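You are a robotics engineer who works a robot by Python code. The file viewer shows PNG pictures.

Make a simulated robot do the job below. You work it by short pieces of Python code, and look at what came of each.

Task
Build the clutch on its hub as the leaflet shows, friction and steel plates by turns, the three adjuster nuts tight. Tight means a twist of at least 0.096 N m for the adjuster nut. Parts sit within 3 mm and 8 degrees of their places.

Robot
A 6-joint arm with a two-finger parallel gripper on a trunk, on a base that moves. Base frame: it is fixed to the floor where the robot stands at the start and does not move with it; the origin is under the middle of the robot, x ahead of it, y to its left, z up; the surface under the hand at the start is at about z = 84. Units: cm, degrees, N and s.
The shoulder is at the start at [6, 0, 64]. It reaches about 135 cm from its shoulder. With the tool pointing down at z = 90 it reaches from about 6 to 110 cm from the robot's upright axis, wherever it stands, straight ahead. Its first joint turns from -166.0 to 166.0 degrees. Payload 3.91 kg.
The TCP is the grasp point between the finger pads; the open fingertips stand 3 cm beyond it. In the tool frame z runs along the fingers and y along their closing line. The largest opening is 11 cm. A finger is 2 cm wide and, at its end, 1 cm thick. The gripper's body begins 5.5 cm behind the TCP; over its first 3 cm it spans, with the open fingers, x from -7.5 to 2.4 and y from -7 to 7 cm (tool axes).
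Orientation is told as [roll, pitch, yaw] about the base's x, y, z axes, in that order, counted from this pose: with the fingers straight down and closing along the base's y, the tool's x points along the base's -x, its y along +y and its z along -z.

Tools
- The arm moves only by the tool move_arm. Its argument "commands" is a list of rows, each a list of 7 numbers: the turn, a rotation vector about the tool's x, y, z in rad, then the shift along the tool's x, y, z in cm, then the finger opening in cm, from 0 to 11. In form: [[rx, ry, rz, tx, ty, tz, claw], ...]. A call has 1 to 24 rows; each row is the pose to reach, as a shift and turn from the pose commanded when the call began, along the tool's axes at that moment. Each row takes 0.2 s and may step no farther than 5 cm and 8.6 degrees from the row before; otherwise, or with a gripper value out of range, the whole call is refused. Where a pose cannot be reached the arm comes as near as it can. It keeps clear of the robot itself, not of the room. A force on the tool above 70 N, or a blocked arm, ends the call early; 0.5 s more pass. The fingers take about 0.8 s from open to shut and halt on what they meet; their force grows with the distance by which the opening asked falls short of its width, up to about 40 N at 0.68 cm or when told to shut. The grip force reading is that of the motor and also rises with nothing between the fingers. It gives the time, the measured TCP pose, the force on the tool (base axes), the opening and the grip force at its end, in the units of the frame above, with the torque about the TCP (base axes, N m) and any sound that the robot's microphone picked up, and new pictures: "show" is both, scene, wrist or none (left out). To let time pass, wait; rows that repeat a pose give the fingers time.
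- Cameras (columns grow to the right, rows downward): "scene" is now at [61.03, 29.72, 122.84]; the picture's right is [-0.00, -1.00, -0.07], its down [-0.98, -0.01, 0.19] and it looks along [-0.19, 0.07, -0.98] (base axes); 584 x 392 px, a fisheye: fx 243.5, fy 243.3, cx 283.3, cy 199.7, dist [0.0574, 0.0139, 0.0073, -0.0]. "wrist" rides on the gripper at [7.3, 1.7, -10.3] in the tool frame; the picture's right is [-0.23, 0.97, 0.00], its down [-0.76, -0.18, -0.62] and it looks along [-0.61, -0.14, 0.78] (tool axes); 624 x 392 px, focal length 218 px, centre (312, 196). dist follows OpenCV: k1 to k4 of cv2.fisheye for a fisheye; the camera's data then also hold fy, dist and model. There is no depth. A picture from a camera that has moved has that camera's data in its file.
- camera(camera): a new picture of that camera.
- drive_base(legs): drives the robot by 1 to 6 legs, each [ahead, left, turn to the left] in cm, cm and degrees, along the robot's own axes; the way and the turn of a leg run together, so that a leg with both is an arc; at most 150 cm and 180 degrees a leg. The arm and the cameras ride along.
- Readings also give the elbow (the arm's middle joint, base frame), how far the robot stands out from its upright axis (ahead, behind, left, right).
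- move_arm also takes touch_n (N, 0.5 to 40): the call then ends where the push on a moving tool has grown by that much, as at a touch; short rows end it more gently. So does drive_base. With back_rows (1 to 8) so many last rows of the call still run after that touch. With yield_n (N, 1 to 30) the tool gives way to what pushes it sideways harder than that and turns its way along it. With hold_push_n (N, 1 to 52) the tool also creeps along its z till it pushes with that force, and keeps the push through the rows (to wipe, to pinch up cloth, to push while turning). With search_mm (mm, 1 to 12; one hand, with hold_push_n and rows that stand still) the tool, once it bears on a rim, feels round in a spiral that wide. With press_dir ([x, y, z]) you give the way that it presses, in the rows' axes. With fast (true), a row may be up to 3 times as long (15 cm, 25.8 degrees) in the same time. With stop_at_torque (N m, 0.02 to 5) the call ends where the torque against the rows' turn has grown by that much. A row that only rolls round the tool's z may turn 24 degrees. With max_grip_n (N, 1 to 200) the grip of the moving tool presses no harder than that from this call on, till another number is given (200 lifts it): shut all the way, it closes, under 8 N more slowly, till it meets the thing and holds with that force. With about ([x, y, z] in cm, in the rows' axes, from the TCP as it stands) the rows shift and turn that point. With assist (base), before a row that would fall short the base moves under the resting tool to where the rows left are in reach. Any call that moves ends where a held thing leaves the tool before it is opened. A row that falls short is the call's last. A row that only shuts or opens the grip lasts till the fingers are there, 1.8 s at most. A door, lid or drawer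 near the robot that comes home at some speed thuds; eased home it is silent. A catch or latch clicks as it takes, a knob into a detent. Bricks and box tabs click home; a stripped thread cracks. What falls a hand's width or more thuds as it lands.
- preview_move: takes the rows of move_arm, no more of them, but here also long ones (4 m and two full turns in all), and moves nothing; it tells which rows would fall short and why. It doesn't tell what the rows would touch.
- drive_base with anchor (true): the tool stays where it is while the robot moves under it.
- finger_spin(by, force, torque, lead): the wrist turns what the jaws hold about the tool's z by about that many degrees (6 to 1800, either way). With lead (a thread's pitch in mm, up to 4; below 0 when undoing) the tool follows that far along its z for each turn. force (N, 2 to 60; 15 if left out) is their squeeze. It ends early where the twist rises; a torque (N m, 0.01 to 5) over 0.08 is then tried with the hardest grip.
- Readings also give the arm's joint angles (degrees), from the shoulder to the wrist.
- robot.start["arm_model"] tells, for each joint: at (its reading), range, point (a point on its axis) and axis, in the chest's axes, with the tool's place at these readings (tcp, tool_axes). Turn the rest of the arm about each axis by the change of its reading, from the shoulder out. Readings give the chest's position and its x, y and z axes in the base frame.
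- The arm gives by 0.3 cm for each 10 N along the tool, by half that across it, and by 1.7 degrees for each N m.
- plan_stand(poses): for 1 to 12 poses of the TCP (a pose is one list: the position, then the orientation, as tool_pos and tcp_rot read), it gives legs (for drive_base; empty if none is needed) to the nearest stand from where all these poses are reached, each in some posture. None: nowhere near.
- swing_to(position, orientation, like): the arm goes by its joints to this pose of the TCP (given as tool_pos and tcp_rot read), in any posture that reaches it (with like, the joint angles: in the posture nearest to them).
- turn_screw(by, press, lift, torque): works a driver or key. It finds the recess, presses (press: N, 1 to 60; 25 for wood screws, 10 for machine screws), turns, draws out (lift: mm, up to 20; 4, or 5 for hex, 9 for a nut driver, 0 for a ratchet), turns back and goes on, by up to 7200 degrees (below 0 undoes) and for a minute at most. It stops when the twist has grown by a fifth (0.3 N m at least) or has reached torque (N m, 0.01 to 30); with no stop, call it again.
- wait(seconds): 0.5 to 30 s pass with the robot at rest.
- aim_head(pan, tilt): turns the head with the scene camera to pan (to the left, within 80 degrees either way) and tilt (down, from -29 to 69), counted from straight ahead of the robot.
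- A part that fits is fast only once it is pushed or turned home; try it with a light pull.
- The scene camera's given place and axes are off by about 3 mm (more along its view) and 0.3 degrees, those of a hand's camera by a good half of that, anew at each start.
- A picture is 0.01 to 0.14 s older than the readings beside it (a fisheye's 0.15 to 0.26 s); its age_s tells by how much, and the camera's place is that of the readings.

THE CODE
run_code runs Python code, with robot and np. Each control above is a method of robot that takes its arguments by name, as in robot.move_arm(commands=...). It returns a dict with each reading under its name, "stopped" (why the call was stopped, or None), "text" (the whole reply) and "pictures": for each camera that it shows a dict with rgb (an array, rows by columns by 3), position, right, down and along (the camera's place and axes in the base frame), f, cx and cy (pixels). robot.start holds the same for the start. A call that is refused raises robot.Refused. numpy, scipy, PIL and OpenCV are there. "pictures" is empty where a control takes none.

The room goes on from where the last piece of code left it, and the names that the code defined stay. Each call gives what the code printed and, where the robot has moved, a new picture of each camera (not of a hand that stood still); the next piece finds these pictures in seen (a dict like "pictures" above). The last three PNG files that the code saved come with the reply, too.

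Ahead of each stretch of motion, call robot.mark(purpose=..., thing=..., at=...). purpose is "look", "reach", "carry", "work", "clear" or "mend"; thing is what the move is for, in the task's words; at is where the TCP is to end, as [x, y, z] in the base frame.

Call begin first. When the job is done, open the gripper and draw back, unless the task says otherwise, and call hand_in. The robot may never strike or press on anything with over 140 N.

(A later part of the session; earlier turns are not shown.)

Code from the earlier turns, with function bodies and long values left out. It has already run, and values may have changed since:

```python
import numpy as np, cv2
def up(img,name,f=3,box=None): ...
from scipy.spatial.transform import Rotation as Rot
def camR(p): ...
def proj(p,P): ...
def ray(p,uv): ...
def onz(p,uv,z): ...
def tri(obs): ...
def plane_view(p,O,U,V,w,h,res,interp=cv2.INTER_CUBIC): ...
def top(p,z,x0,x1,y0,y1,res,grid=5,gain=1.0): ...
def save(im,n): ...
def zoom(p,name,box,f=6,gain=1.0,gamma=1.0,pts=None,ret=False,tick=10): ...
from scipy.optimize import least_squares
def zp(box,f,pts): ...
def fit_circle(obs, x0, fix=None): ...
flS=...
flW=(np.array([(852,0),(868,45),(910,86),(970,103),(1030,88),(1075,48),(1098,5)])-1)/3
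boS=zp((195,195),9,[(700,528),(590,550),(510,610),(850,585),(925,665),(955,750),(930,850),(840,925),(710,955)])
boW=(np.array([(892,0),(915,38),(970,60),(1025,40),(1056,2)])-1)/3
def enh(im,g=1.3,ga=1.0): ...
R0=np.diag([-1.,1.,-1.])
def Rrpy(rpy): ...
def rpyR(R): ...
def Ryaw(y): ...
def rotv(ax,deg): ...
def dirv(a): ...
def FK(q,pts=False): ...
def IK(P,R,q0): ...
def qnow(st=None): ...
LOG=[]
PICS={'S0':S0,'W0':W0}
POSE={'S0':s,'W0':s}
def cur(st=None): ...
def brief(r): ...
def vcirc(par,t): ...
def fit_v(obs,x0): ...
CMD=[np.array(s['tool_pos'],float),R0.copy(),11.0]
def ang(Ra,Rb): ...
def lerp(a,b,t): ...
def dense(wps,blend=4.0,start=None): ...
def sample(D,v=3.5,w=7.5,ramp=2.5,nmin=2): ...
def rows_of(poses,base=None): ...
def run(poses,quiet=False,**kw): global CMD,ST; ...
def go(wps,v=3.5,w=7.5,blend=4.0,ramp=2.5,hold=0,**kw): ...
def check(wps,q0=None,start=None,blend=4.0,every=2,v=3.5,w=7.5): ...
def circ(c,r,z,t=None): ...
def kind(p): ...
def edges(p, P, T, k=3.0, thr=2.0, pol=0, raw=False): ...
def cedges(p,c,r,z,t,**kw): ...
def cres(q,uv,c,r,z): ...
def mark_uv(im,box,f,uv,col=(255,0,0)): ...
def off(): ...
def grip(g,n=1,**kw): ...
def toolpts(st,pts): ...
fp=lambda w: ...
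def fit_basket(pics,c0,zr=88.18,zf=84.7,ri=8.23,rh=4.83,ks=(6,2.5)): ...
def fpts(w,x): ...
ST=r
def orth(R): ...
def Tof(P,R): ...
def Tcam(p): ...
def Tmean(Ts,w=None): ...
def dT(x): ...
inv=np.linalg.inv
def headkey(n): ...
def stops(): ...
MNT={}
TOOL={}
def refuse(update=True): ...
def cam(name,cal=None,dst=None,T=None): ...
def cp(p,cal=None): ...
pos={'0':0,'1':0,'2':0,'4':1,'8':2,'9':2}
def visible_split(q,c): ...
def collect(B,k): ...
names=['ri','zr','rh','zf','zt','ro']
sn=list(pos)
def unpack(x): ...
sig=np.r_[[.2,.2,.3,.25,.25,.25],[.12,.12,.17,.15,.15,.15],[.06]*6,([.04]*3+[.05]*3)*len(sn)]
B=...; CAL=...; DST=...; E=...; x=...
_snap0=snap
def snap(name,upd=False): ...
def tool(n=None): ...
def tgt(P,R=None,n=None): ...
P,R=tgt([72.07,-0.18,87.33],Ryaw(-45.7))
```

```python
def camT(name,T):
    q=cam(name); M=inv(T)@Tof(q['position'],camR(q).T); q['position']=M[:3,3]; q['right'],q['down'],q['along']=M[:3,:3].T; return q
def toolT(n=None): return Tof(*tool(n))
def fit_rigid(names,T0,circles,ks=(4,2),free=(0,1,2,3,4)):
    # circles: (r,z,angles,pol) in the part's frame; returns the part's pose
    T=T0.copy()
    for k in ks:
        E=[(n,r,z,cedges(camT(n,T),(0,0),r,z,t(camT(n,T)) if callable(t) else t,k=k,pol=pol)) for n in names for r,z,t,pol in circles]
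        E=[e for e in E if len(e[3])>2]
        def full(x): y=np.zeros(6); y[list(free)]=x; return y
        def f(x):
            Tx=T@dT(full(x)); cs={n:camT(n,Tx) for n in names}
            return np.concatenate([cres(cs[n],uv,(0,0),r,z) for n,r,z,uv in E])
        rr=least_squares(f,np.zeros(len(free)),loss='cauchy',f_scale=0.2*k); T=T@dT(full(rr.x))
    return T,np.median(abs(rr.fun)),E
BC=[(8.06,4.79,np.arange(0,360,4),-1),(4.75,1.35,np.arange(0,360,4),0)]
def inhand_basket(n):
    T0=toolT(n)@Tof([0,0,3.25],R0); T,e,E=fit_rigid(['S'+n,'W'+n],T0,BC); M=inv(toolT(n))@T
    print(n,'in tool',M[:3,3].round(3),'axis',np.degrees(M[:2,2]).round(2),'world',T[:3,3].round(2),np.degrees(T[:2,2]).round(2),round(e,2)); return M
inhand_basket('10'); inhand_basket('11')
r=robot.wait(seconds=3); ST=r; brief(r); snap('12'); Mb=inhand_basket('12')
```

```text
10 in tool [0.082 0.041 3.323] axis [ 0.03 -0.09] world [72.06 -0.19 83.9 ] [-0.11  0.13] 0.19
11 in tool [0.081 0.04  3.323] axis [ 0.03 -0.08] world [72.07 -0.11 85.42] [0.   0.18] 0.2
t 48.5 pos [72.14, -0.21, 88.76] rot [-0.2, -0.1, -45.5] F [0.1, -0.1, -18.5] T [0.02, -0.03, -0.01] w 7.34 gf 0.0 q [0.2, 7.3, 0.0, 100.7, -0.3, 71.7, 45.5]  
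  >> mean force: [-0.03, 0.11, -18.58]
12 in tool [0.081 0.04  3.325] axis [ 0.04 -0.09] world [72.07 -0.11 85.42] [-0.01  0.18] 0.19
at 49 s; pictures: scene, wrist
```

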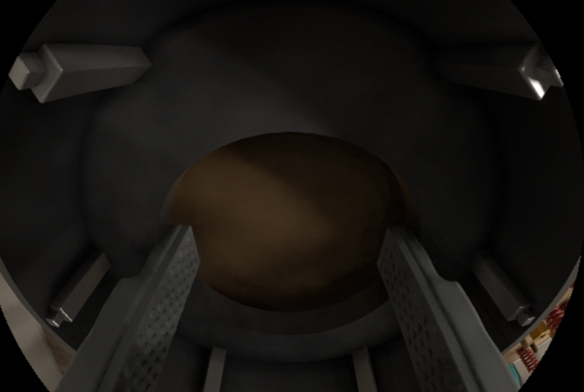

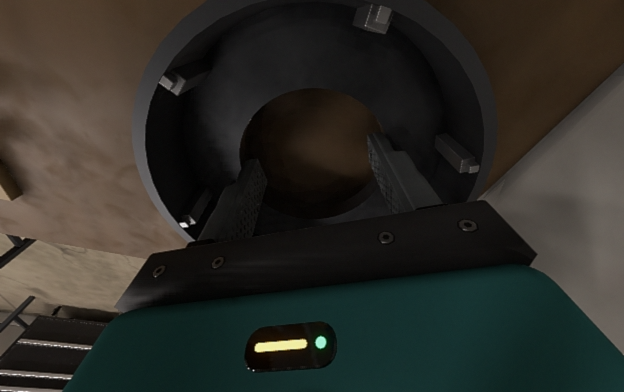

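```python
print(fit_circle([(cam('S0'),flS),(cam('W0'),flW)],[40,34,85,6.5]),fit_circle([(cam('S0'),boS),(cam('W0'),boW)],[40,34,86,4.5]))
wp=[([71,-0.2,108],None),([52,8,108.3],None),([40.5,31.5,107.5],Ryaw(-48)),([39.8,34.0,100.3],None)]
p=sample(dense(wp,[6,8,4]),v=3.0,w=7,ramp=3.5); print(len(p))
for P,R,g in p[::2]: print(P.round(1))
```

```text
(array([40.132, 33.731, 85.826,  6.629]), np.float64(0.078)) (array([40.38 , 33.69 , 87.309,  4.507]), np.float64(0.11))
27
[72.1 -0.3 89.8]
[71.9 -0.3 93.2]
[71.6 -0.3 99. ]
[ 70.8  -0.  104.9]
[ 66.5   1.7 108. ]
[ 61.1   4.1 108.2]
[ 55.8   6.7 108.2]
[ 51.4  10.6 108.2]
[ 48.3  15.6 108. ]
[ 45.7  20.9 107.9]
[ 43.1  26.2 107.7]
[ 40.7  31.3 106.3]
[ 40.   33.4 101.9]
[ 39.8  34.  100.3]
at 49 s; pictures: none, as the robot has not moved
```

```python
wp=[([71,-0.2,108],None),([52,8,108.3],None),([40.8,31.5,107.5],Ryaw(-48)),([40.15,33.75,101.0],None)]
p=sample(dense(wp,[6,8,4]),v=3.45,w=7,ramp=3.5); print(len(p))
run(p); snap('13',True); Mb=inhand_basket('13')
zoom(S13,'a.png',(150,100,430,340),5,2.0,0.7); zoom(W13,'b.png',(220,70,400,230),7,2.0,0.7)
```

```text
24
t 56.0 pos [40.31, 33.99, 100.39] rot [-0.2, -0.2, -47.9] F [0.0, 0.6, -19.3] T [-0.03, 0.03, 0.01] w 7.34 gf 0.0 q [-45.1, -11.0, 0.0, 107.9, -0.2, 83.2, 93.0]  
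  >> joints allow a turn about the tool's z of: [80.0, -260.0]
13 in tool [0.108 0.039 3.297] axis [ 0.09 -0.03] world [40.19 34.17 97.09] [-0.05  0.27] 0.25
at 56 s; pictures: scene, wrist, a.png, b.png
```

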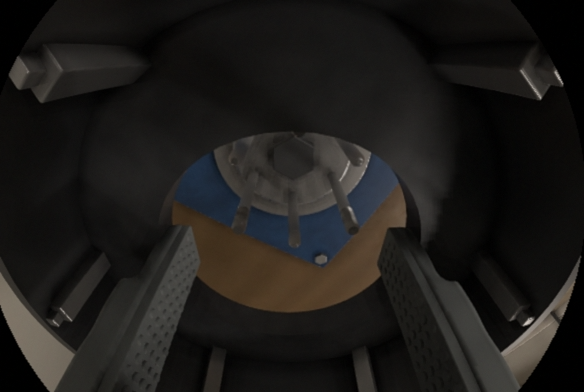

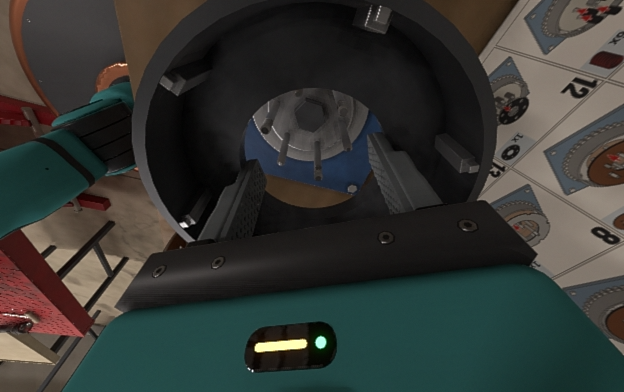

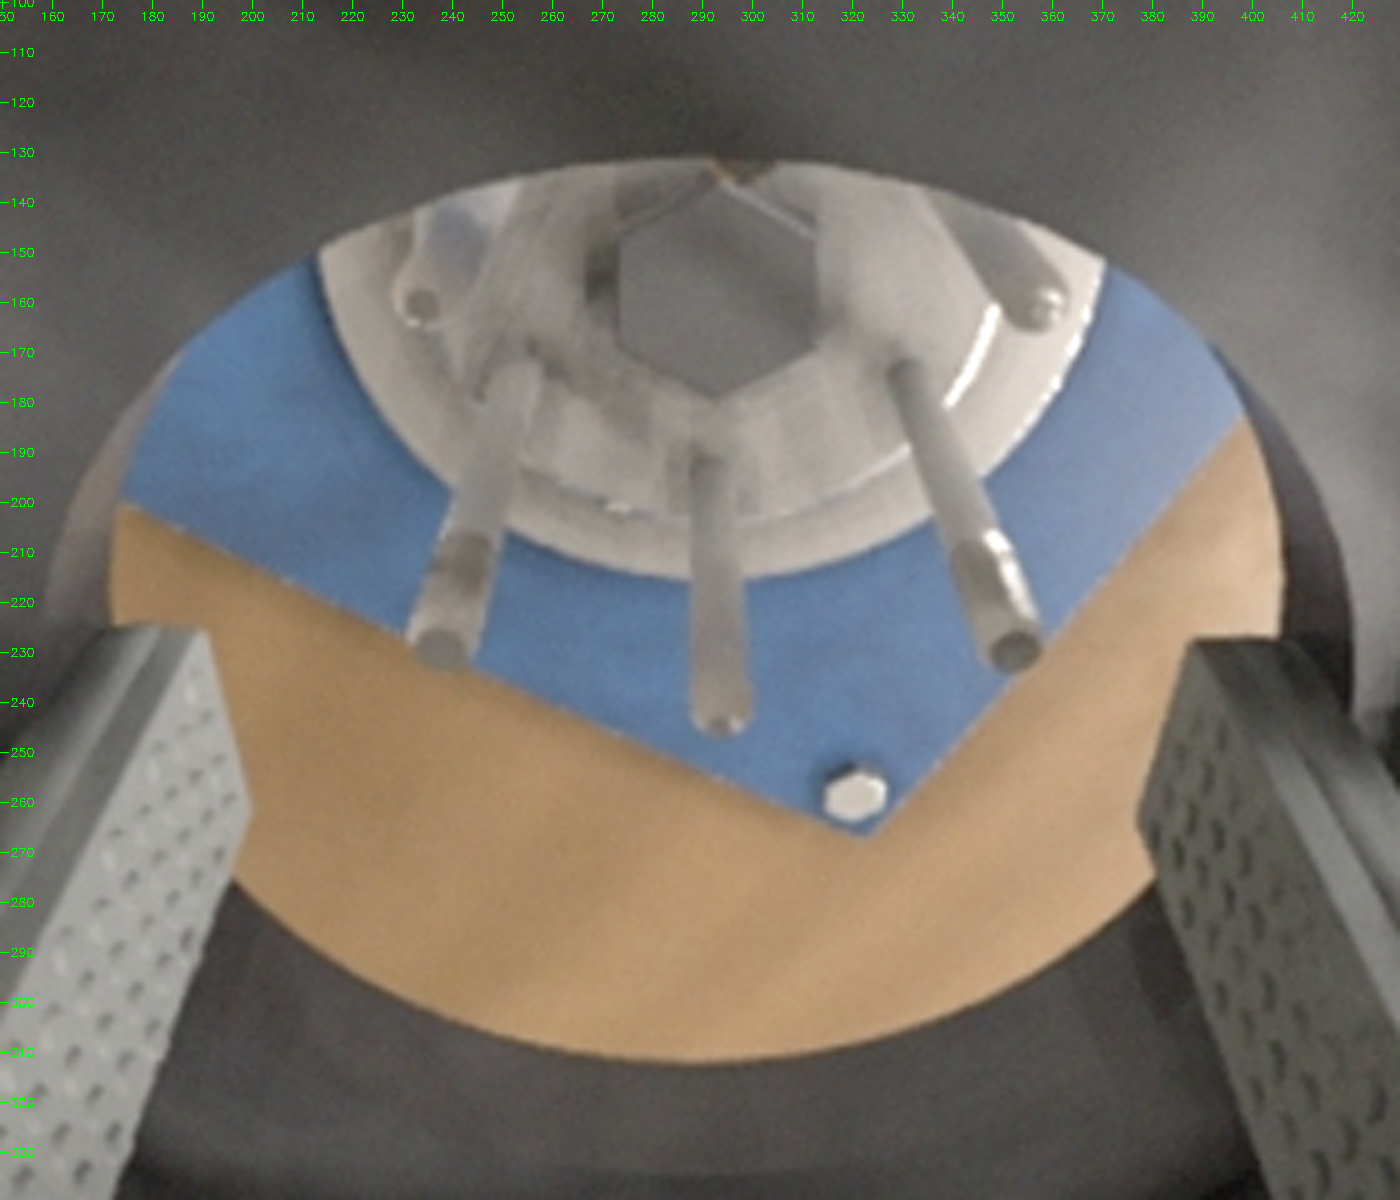

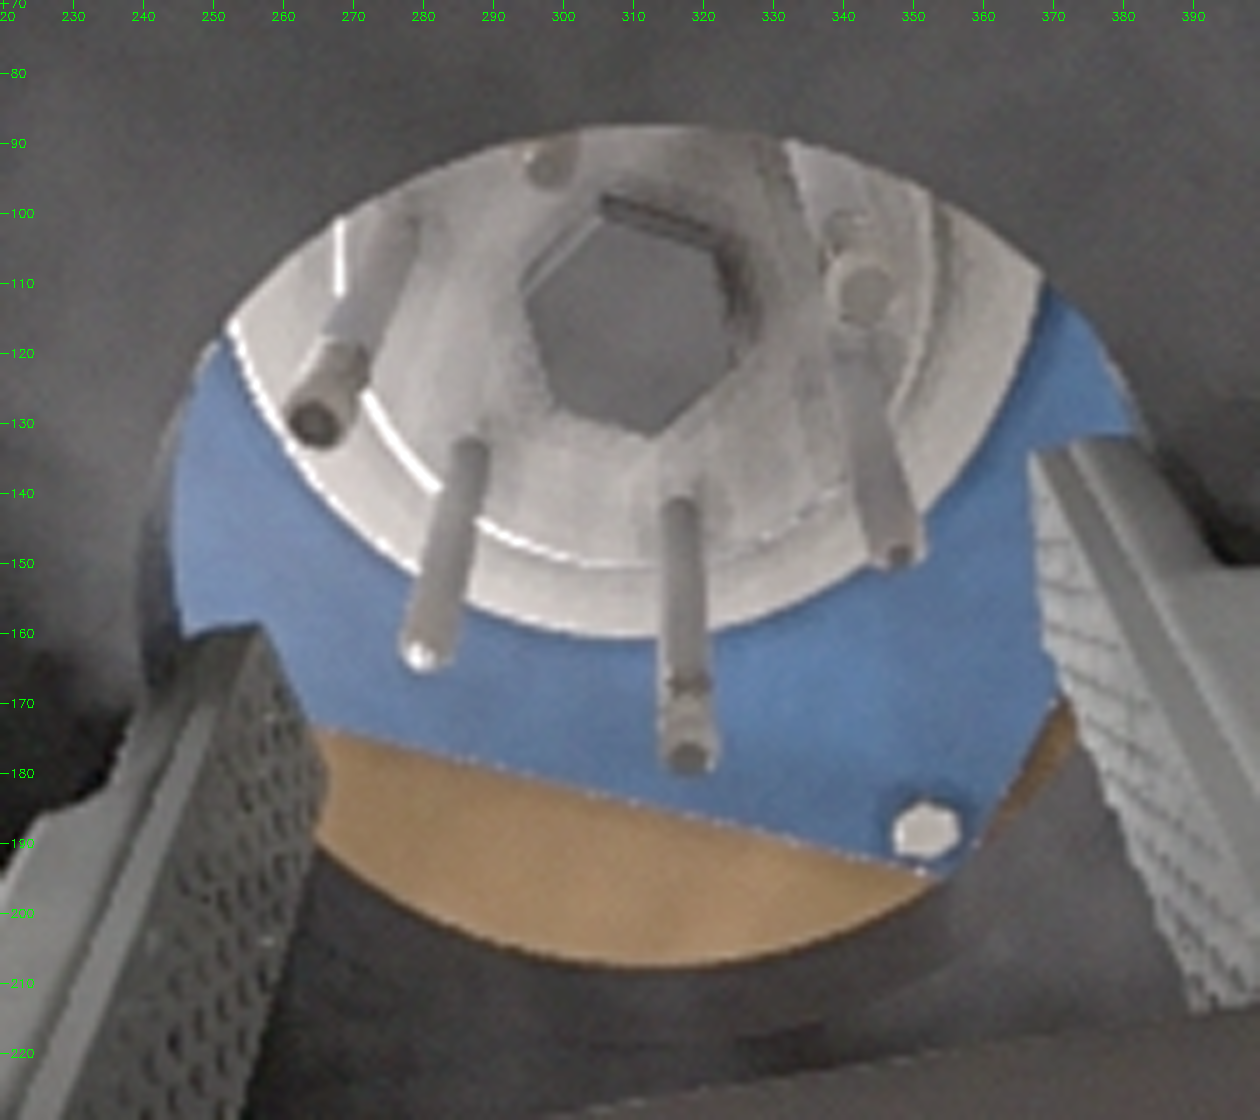

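```python
bS=(150,100); bW=(220,70)
tipsS={2:(720,727),1:(440,652),3:(1016,652),0:(422,303),4:(1038,313)}
tipsW={5:(688,757),0:(900,554),4:(422,656),3:(314,424),1:(863,290),2:(545,172)}
OBS={'S13':{k:zp(bS,5,[v])[0] for k,v in tipsS.items()},'W13':{k:zp(bW,7,[v])[0] for k,v in tipsW.items()}}
for k in range(5):
    X,r=tri([(cam(n),OBS[n][k]) for n in OBS]); print(k,X.round(2),r)
def studs(h): return np.array([[h[0]+h[3]*np.cos(np.radians(h[2]+60*k)),h[1]+h[3]*np.sin(np.radians(h[2]+60*k)),h[5] if k%2 else h[4]] for k in range(6)])
def f(h): return np.concatenate([proj(cam(n),studs(h)[k])-uv for n in OBS for k,uv in OBS[n].items()])
r=least_squares(f,[40,34,12,3.6,93.3,94.3]); HUB=r.x; print(HUB.round(3),r.fun.round(1))
fl={'S13':zp(bS,5,[(320,270),(345,360),(400,445),(540,545),(640,572),(800,572),(900,540),(1020,450),(1075,365),(1102,280)]),'W13':zp(bW,7,[(235,345),(275,430),(370,545),(510,618),(620,637),(760,620),(850,578),(950,490),(1000,405),(1038,300)])}
print('flange',fit_circle([(cam(n),v) for n,v in fl.items()],[40,34,85.5,6.6]))
bo={'S13':zp(bS,5,[(615,507),(790,510),(860,482),(905,450),(955,395),(990,320)]),'W13':zp(bW,7,[(340,230),(342,285),(375,410),(430,483),(500,533),(600,565),(770,538),(835,495),(905,390),(930,280)])}
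print('boss',fit_circle([(cam(n),v) for n,v in bo.items()],[40,34,87,4.5]))
hx={'S13':zp(bS,5,[(718,185),(815,235),(820,345),(715,397),(618,348),(620,240)]),'W13':zp(bW,7,[(650,436),(552,403),(525,295),(603,222),(712,255),(742,365)])}
X=np.array([tri([(cam(n),hx[n][i]) for n in hx])[0] for i in range(6)]); print(X.round(2),X.mean(0))
print(tool('13'),CMD[0])
```

```text
0 [43.54 34.51 93.19] [array([0.15, 0.02]), array([0.09, 0.  ])]
1 [41.08 37.18 94.12] [array([0.33, 0.03]), array([ 0.25, -0.01])]
2 [37.64 36.39 93.27] [array([0.16, 0.02]), array([ 0.13, -0.03])]
3 [36.48 32.96 94.11] [array([-0.03, -0.  ]), array([-0.02,  0.01])]
4 [38.9  30.32 93.24] [array([1.12, 0.14]), array([ 0.58, -0.22])]
[40.015 33.746 12.285  3.592 93.223 94.131] [ 0.5 -0.  -0.  -0.3 -0.5  0.2  0.3  0.5  0.8 -0.3  0.2  0.2 -0.   0.
  0.8 -0.3  0.3  0.1  0.5  0.5 -0.2 -0.7]
flange (array([40.014, 33.72 , 85.54 ,  6.633]), np.float64(0.044))
boss (array([40.095, 33.785, 86.864,  4.512]), np.float64(0.022))
[[41.11 32.52 88.12]
 [39.56 32.16 87.89]
 [38.41 33.36 87.94]
 [38.97 34.92 88.15]
 [40.54 35.29 88.17]
 [41.67 34.09 88.16]] [40.04278555 33.72167127 88.07186923]
(array([ 40.233266  ,  34.08077459, 100.39007905]), array([[-6.70417038e-01,  7.41984381e-01, -4.17338239e-04],
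       [ 7.41979974e-01,  6.70410879e-01, -3.86922242e-03],
       [-2.59111450e-03, -2.90364925e-03, -9.99992427e-01]])) [ 40.15  33.75 101.  ]
at 56 s; pictures: none, as the robot has not moved
```

```python
HC=np.array([40.02,33.74,0.]); PH=12.2
Rt=Ryaw(-47.8); Pt=HC+[0,0,91.2]-np.r_[(Rt@Mb[:3,3])[:2],0]
P,R=tgt(Pt,Rt)
go([(np.r_[P[:2],CMD[0][2]-2.5],R),(P,R)],v=1.8,blend=1.5); snap('14',True); Mb=inhand_basket('14')
box=(150,100,430,340)
hubpts=lambda:[(circ(HC,4.5,86.86),(0,255,0)),(studs(HUB),(255,0,0)),(circ(HC+0,1.65,88.1,PH+np.arange(6)*60),(0,255,255))]
zoom(cam('S14'),'a.png',box,5,2.2,0.7,pts=hubpts()); zoom(cam('W14'),'b.png',(220,70,400,230),7,2.2,0.7,pts=hubpts())
```

```text
t 60.3 pos [40.06, 33.53, 91.11] rot [-0.1, -0.1, -47.9] F [-0.7, -0.1, -18.9] T [0.03, 0.04, 0.0] w 7.34 gf 0.1 q [-44.7, -10.5, 0.0, 117.2, -0.2, 73.3, 92.7]  
  >> joints allow a turn about the tool's z of: [80.0, -260.0]
14 in tool [0.11  0.035 3.3  ] axis [ 0.06 -0.01] world [39.98 33.62 87.8 ] [-0.03  0.21] 0.28
at 61 s; pictures: scene, wrist, a.png, b.png
```

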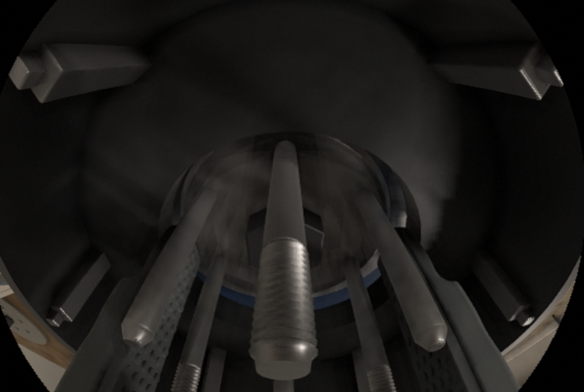

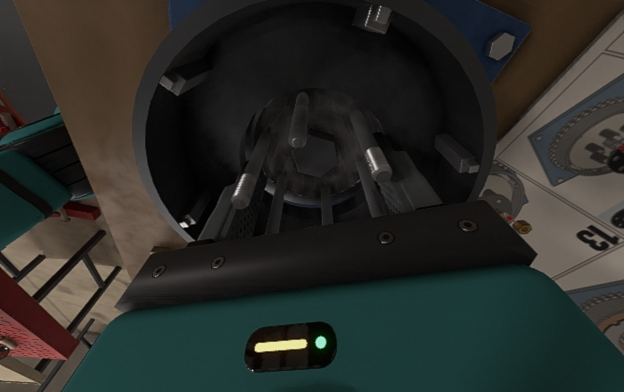

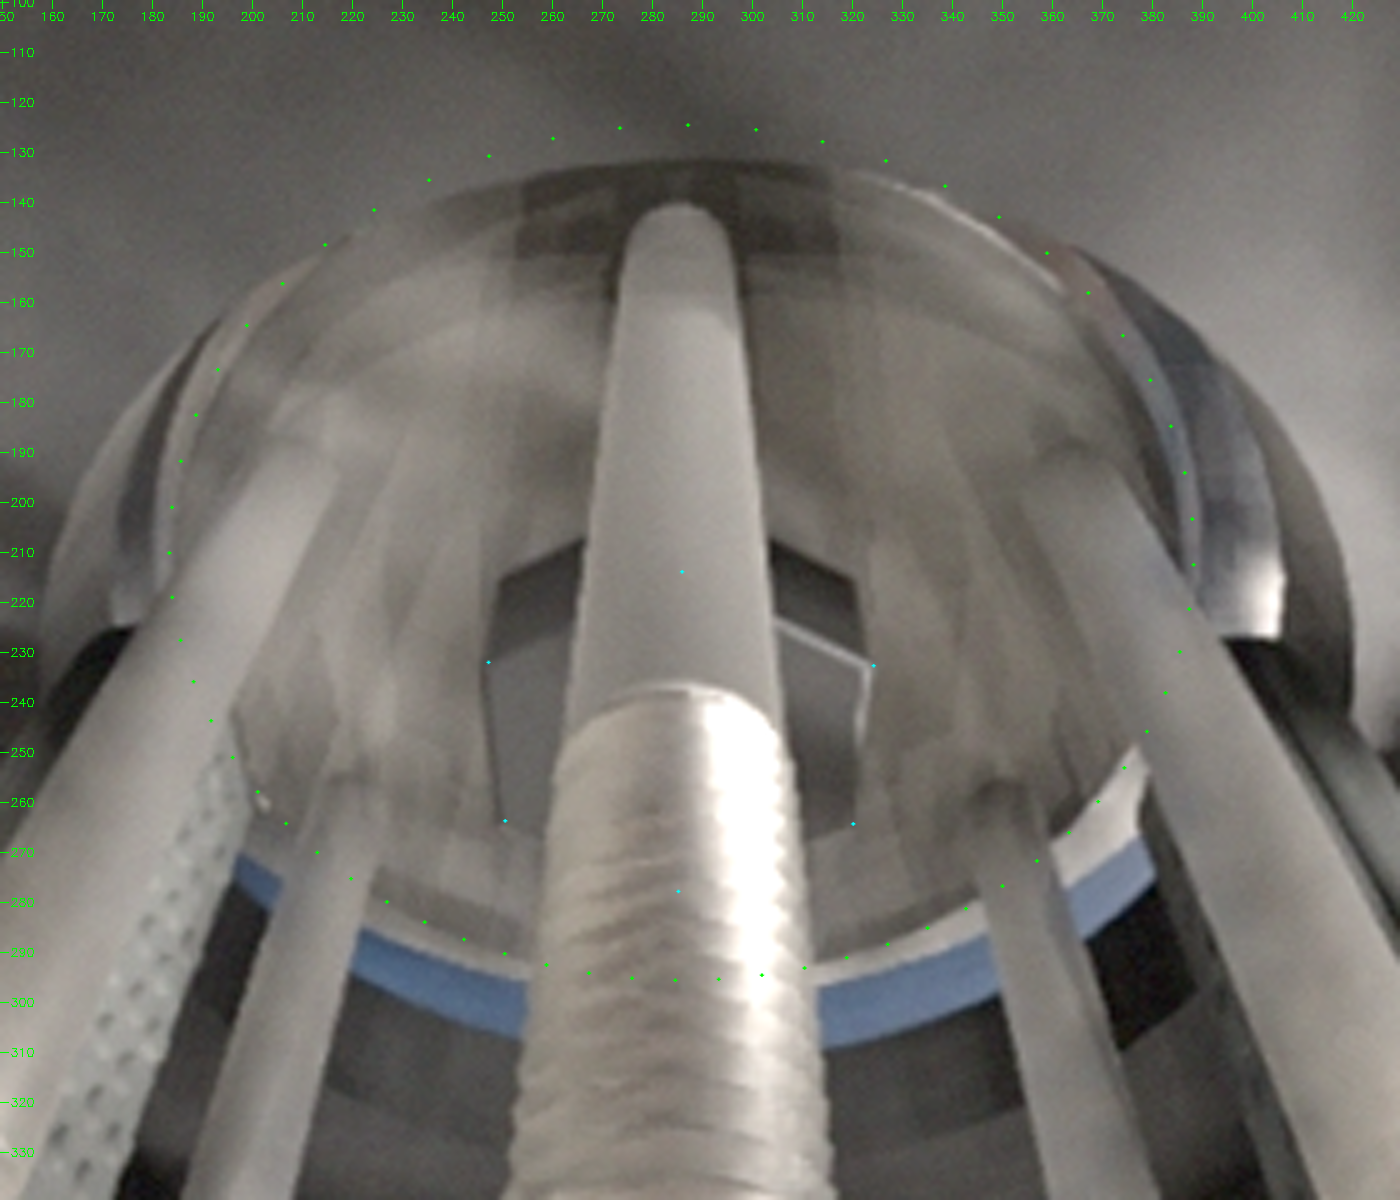

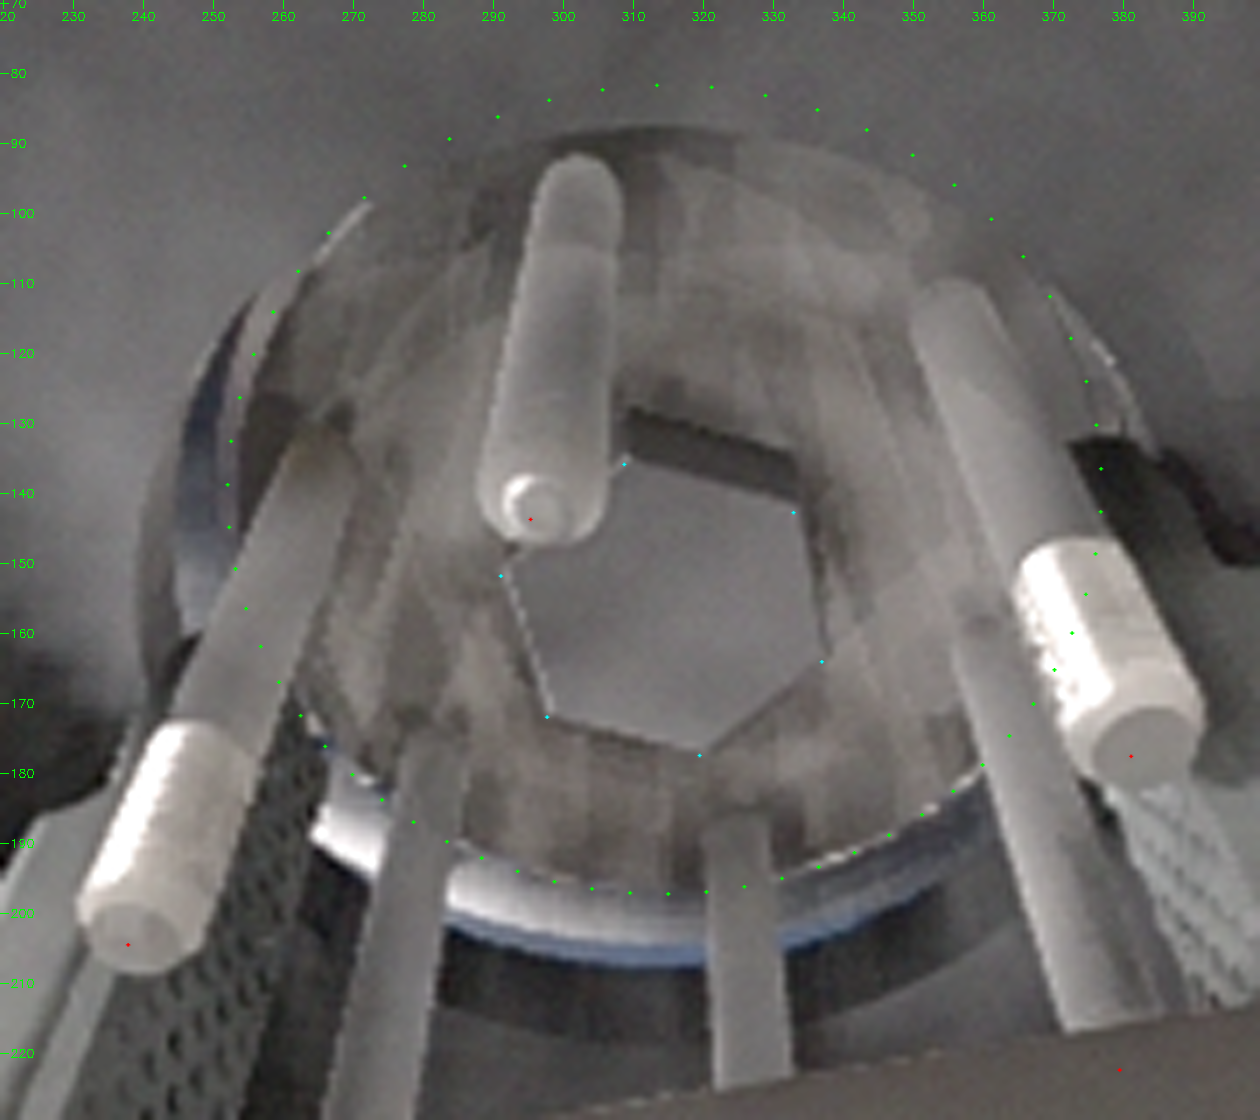

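```python
robot.mark(purpose='carry',thing='clutch basket',at=[40.1,33.7,89.9])
P=CMD[0]+[0.04,0.12,0]
run([(P+[0,0,-d],CMD[1],9.0) for d in (0.2,0.5,0.8,1.0,1.15,1.25,1.25)],touch_n=4); snap('15',True); Mb=inhand_basket('15')
```

```text
t 62.4 pos [40.11, 33.51, 89.97] rot [-0.1, 0.0, -47.9] F [0.6, -0.2, -14.5] T [0.12, -0.03, -0.03] w 7.34 gf 0.1 q [-44.7, -10.2, 0.0, 118.1, -0.1, 72.0, 92.7]  
  >> joints allow a turn about the tool's z of: [80.0, -260.0]
15 in tool [0.11  0.033 3.299] axis [ 0.04 -0.06] world [40.05 33.61 86.7 ] [-0.03  0.05] 0.25
at 63 s; pictures: scene, wrist
```

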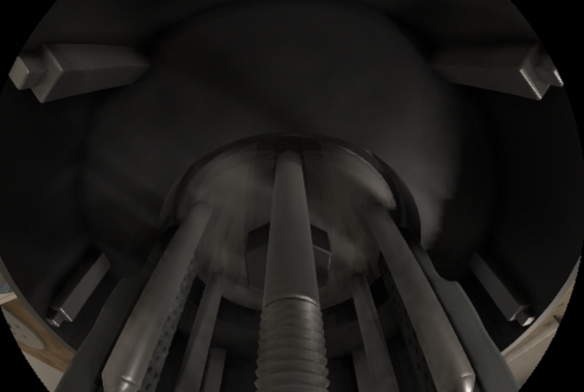

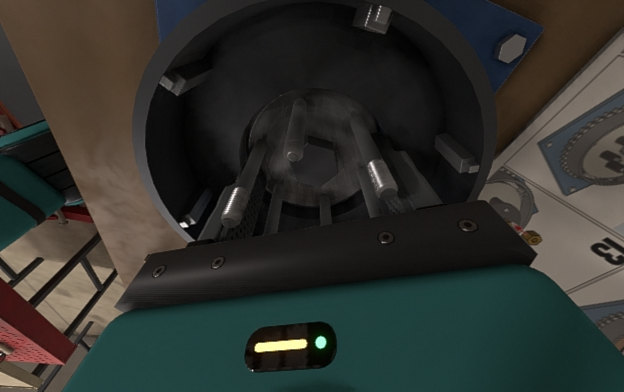

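```python
Tb=toolT('15')@Mb
bp=lambda z:(circ((0,0),4.75,z)@Tb[:3,:3].T+Tb[:3,3],(255,255,0))
zoom(cam('S15'),'a.png',box,5,2.5,0.7,pts=hubpts()+[bp(0)]); zoom(cam('W15'),'b.png',(210,70,400,230),7,2.5,0.7,pts=hubpts()+[bp(0)])
```

```text
at 63 s; pictures: a.png, b.png
```

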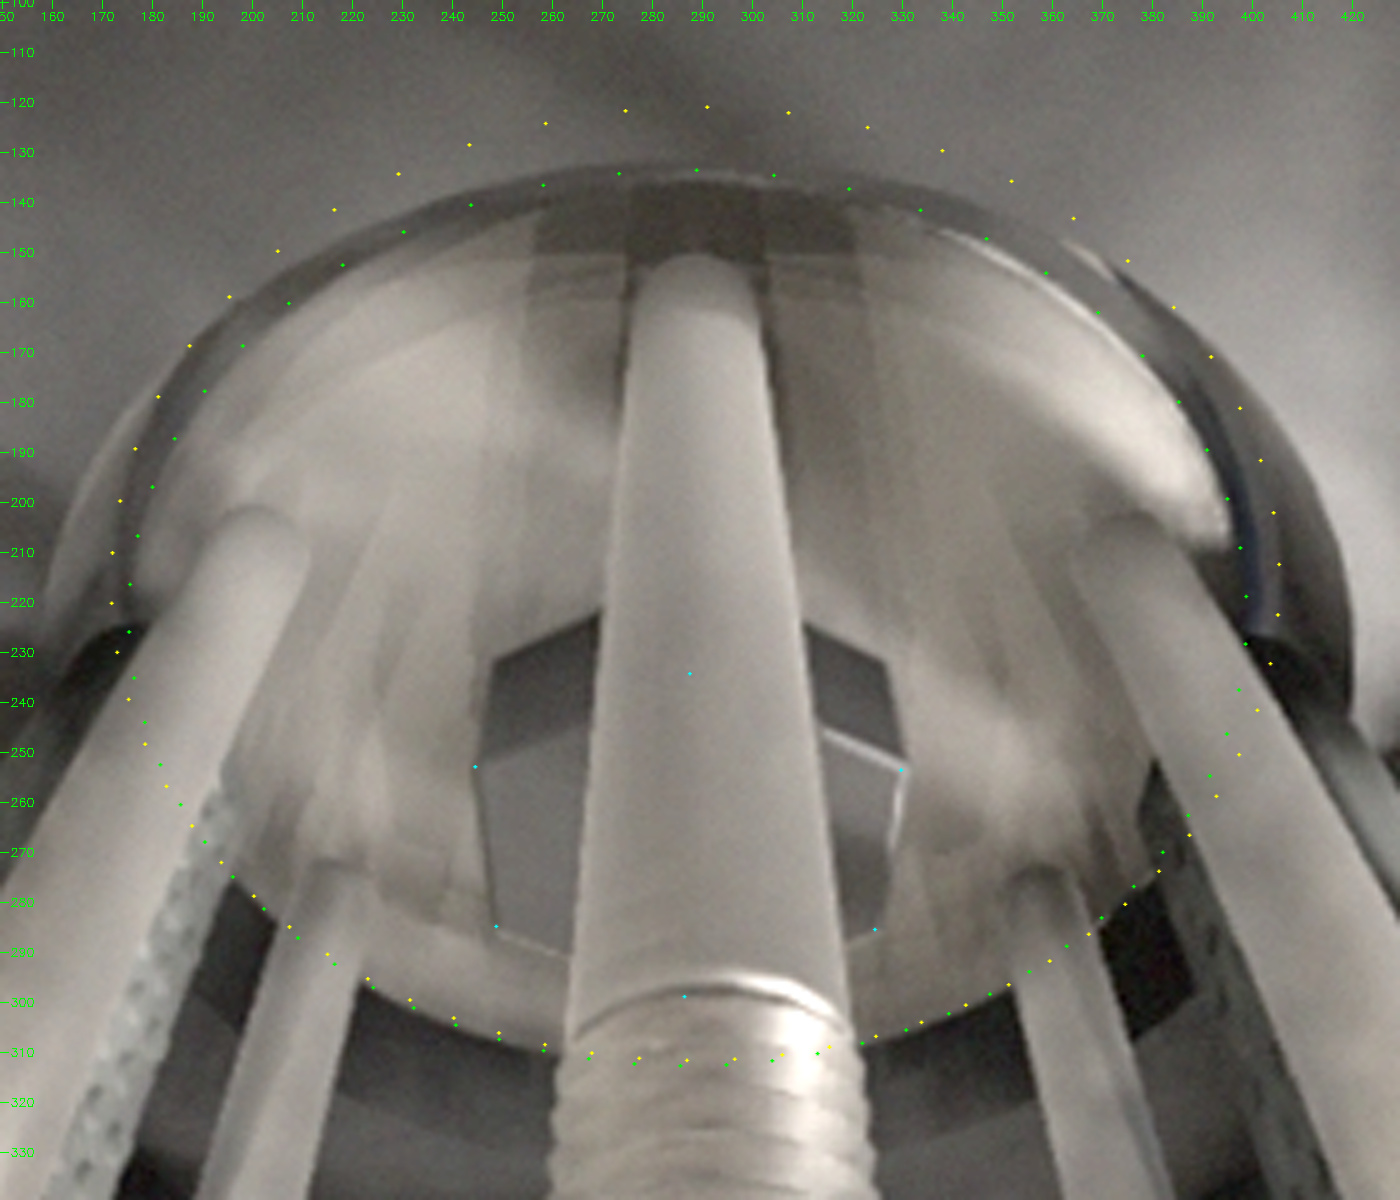

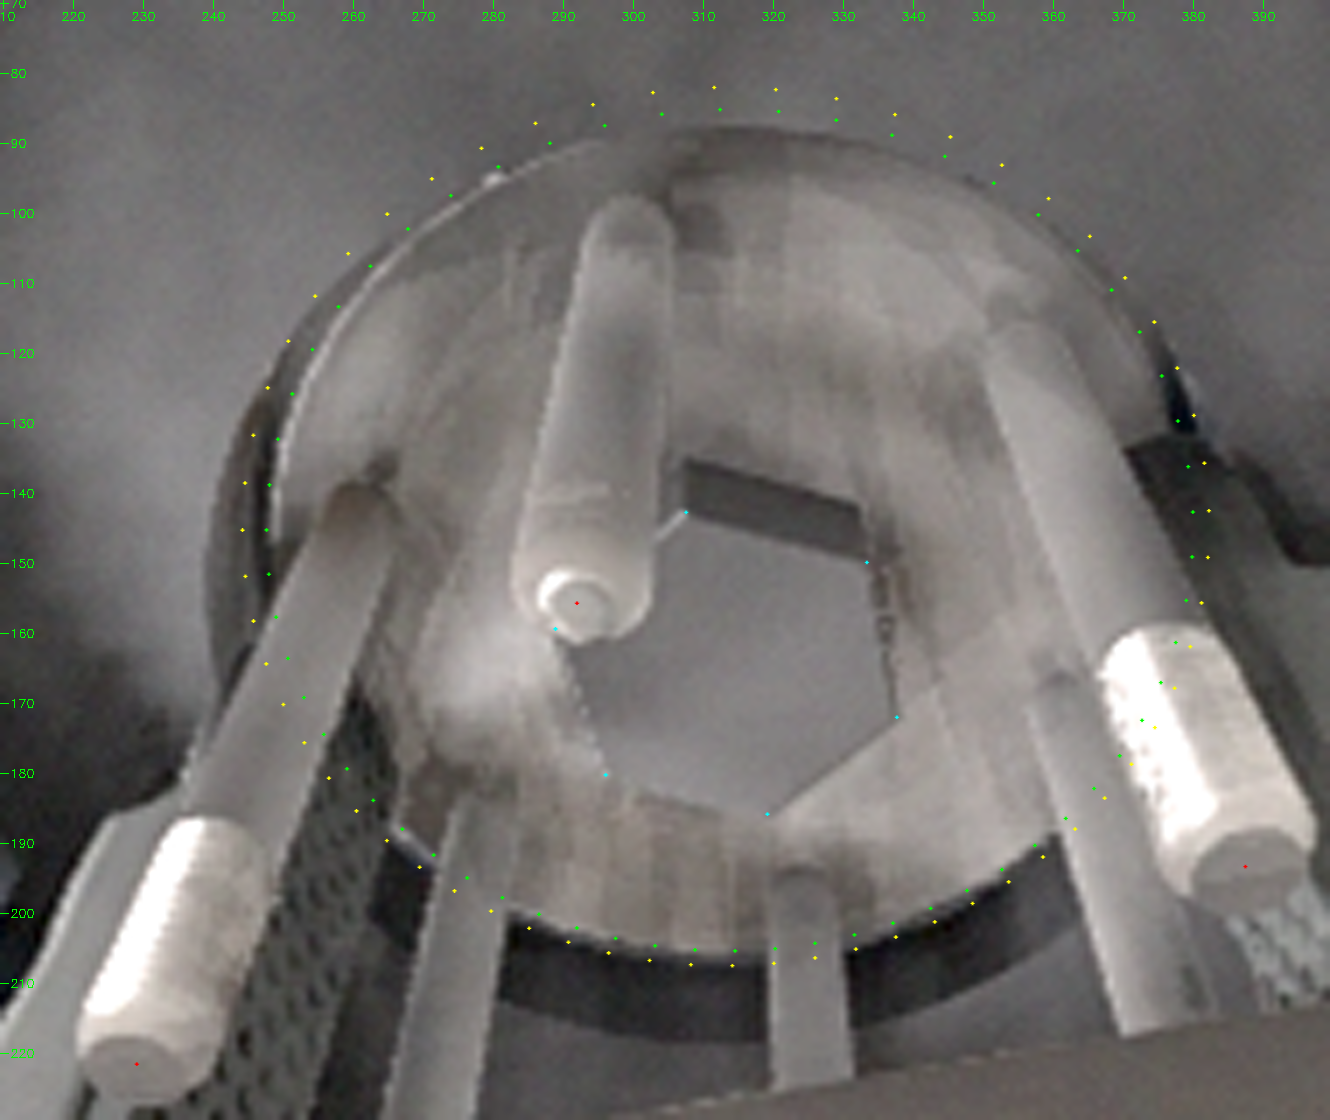

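```python
robot.mark(purpose='clear',thing='clutch basket',at=[40.1,33.7,104])
run([(CMD[0],CMD[1],7.3),(CMD[0],CMD[1],6.7)])
go([(CMD[0]+[0,0,14.5],None,6.7)],v=3.0,ramp=2); snap('16',True)
T,e,E=fit_rigid(['S16','W16'],Tof(HC+[0,0,85.5],np.eye(3)),BC[:1],ks=(6,3,2)); print(T[:3,3].round(2),np.degrees(T[:2,2]).round(2),e)
zoom(cam('S16'),'a.png',(170,0,420,220),6,1.8,0.7,pts=hubpts()); zoom(cam('W16'),'b.png',(200,0,420,200),6,1.8,0.7,pts=hubpts())
```

```text
t 64.7 pos [40.18, 33.46, 90.4] rot [-0.1, 0.0, -47.9] F [-0.8, -0.4, -0.1] T [-0.02, -0.02, -0.01] w 6.7 gf 0.1 q [-44.6, -10.2, 0.0, 117.7, 0.0, 72.4, 92.7]  
  >> mean force: [-0.15, 0.09, -1.23]
  >> joints allow a turn about the tool's z of: [80.0, -260.0]
t 66.6 pos [40.03, 33.55, 104.7] rot [0.0, 0.0, -47.9] F [-0.6, -0.9, 0.6] T [0.02, 0.01, -0.01] w 6.7 gf 0.0 q [-44.8, -11.5, 0.0, 103.9, 0.0, 87.6, 92.8]  
  >> joints allow a turn about the tool's z of: [80.0, -260.0]
[40.08 33.78 85.6 ] [-0.1  -0.71] 0.15948400474835342
at 67 s; pictures: scene, wrist, a.png, b.png
```

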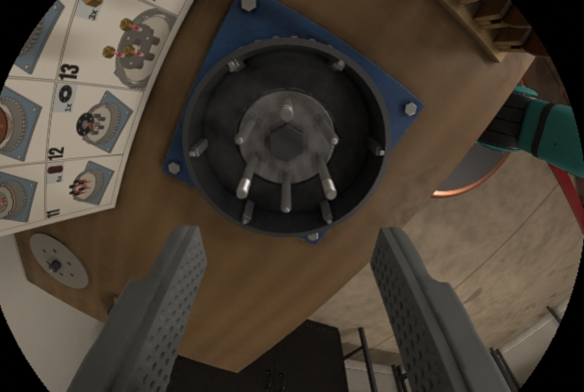

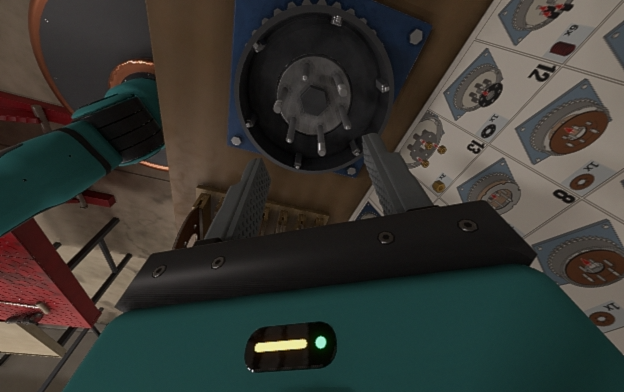

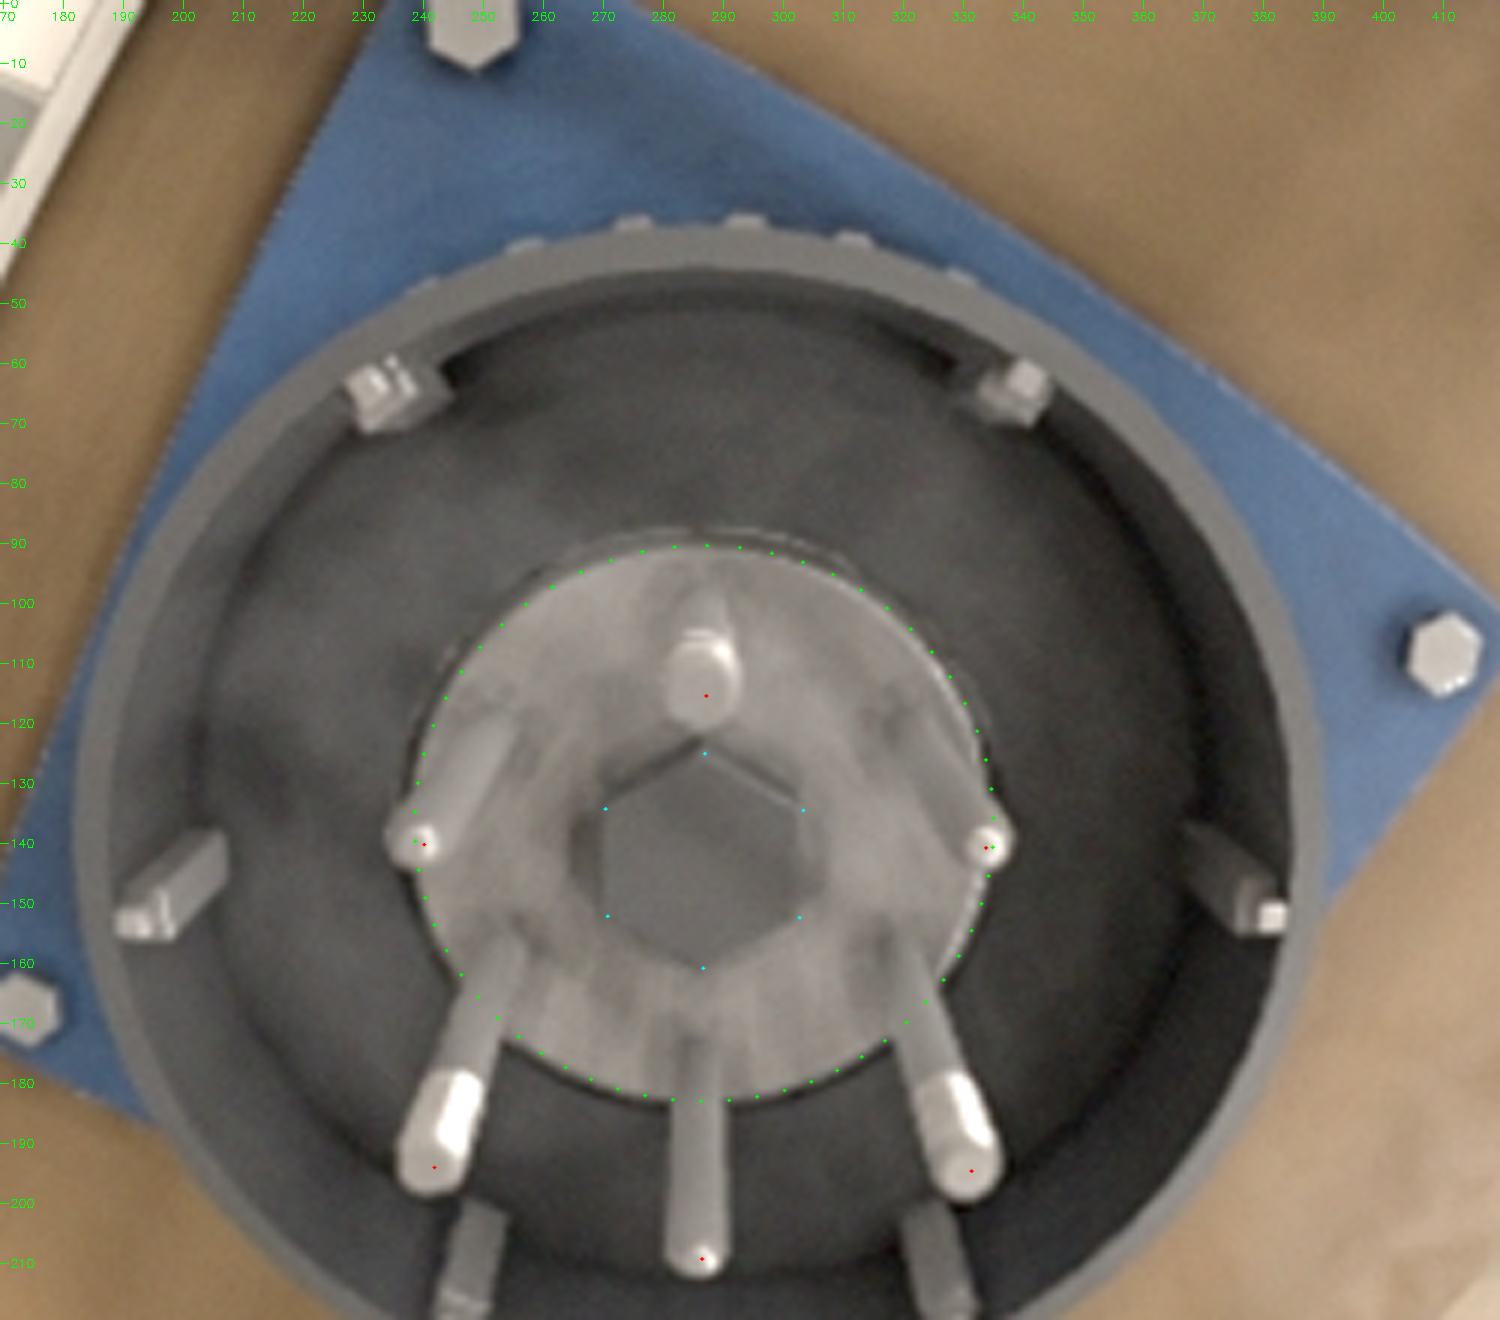

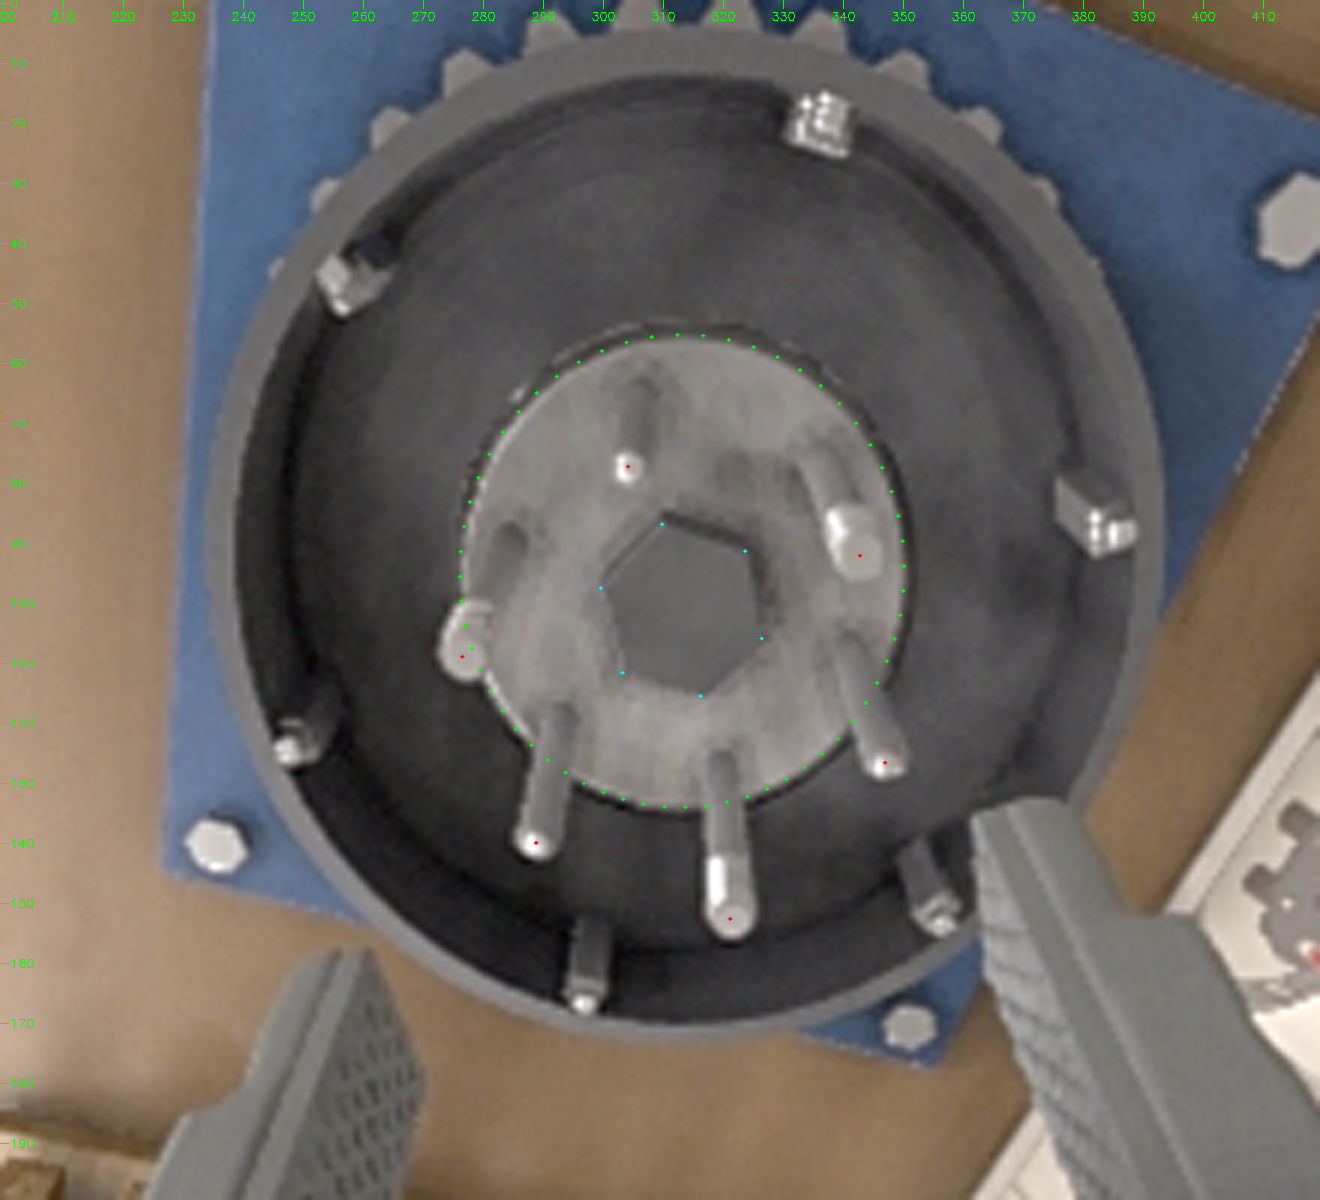

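```python
robot.mark(purpose='reach',thing='friction plate',at=[32.5,4.5,102])
go([([39.5,22,107.5],Ryaw(-60),4.0),([38.5,5.5,106.5],Ryaw(-78),2.2)],v=4,blend=6); snap('17',True)
zoom(S17,'a.png',(60,0,520,392),3,2.0,0.7); zoom(W17,'b.png',(100,0,520,260),4,2.2,0.7)
```

```text
t 69.8 pos [38.56, 5.79, 106.59] rot [-0.3, 0.1, -78.2] F [0.5, -0.4, -0.7] T [0.01, -0.01, 0.03] w 2.23 gf 0.1 q [-10.1, -25.5, 0.0, 112.3, 0.0, 93.4, 88.3]  
  >> joints allow a turn about the tool's z of: [80.0, -260.0]
at 70 s; pictures: scene, wrist, a.png, b.png
```

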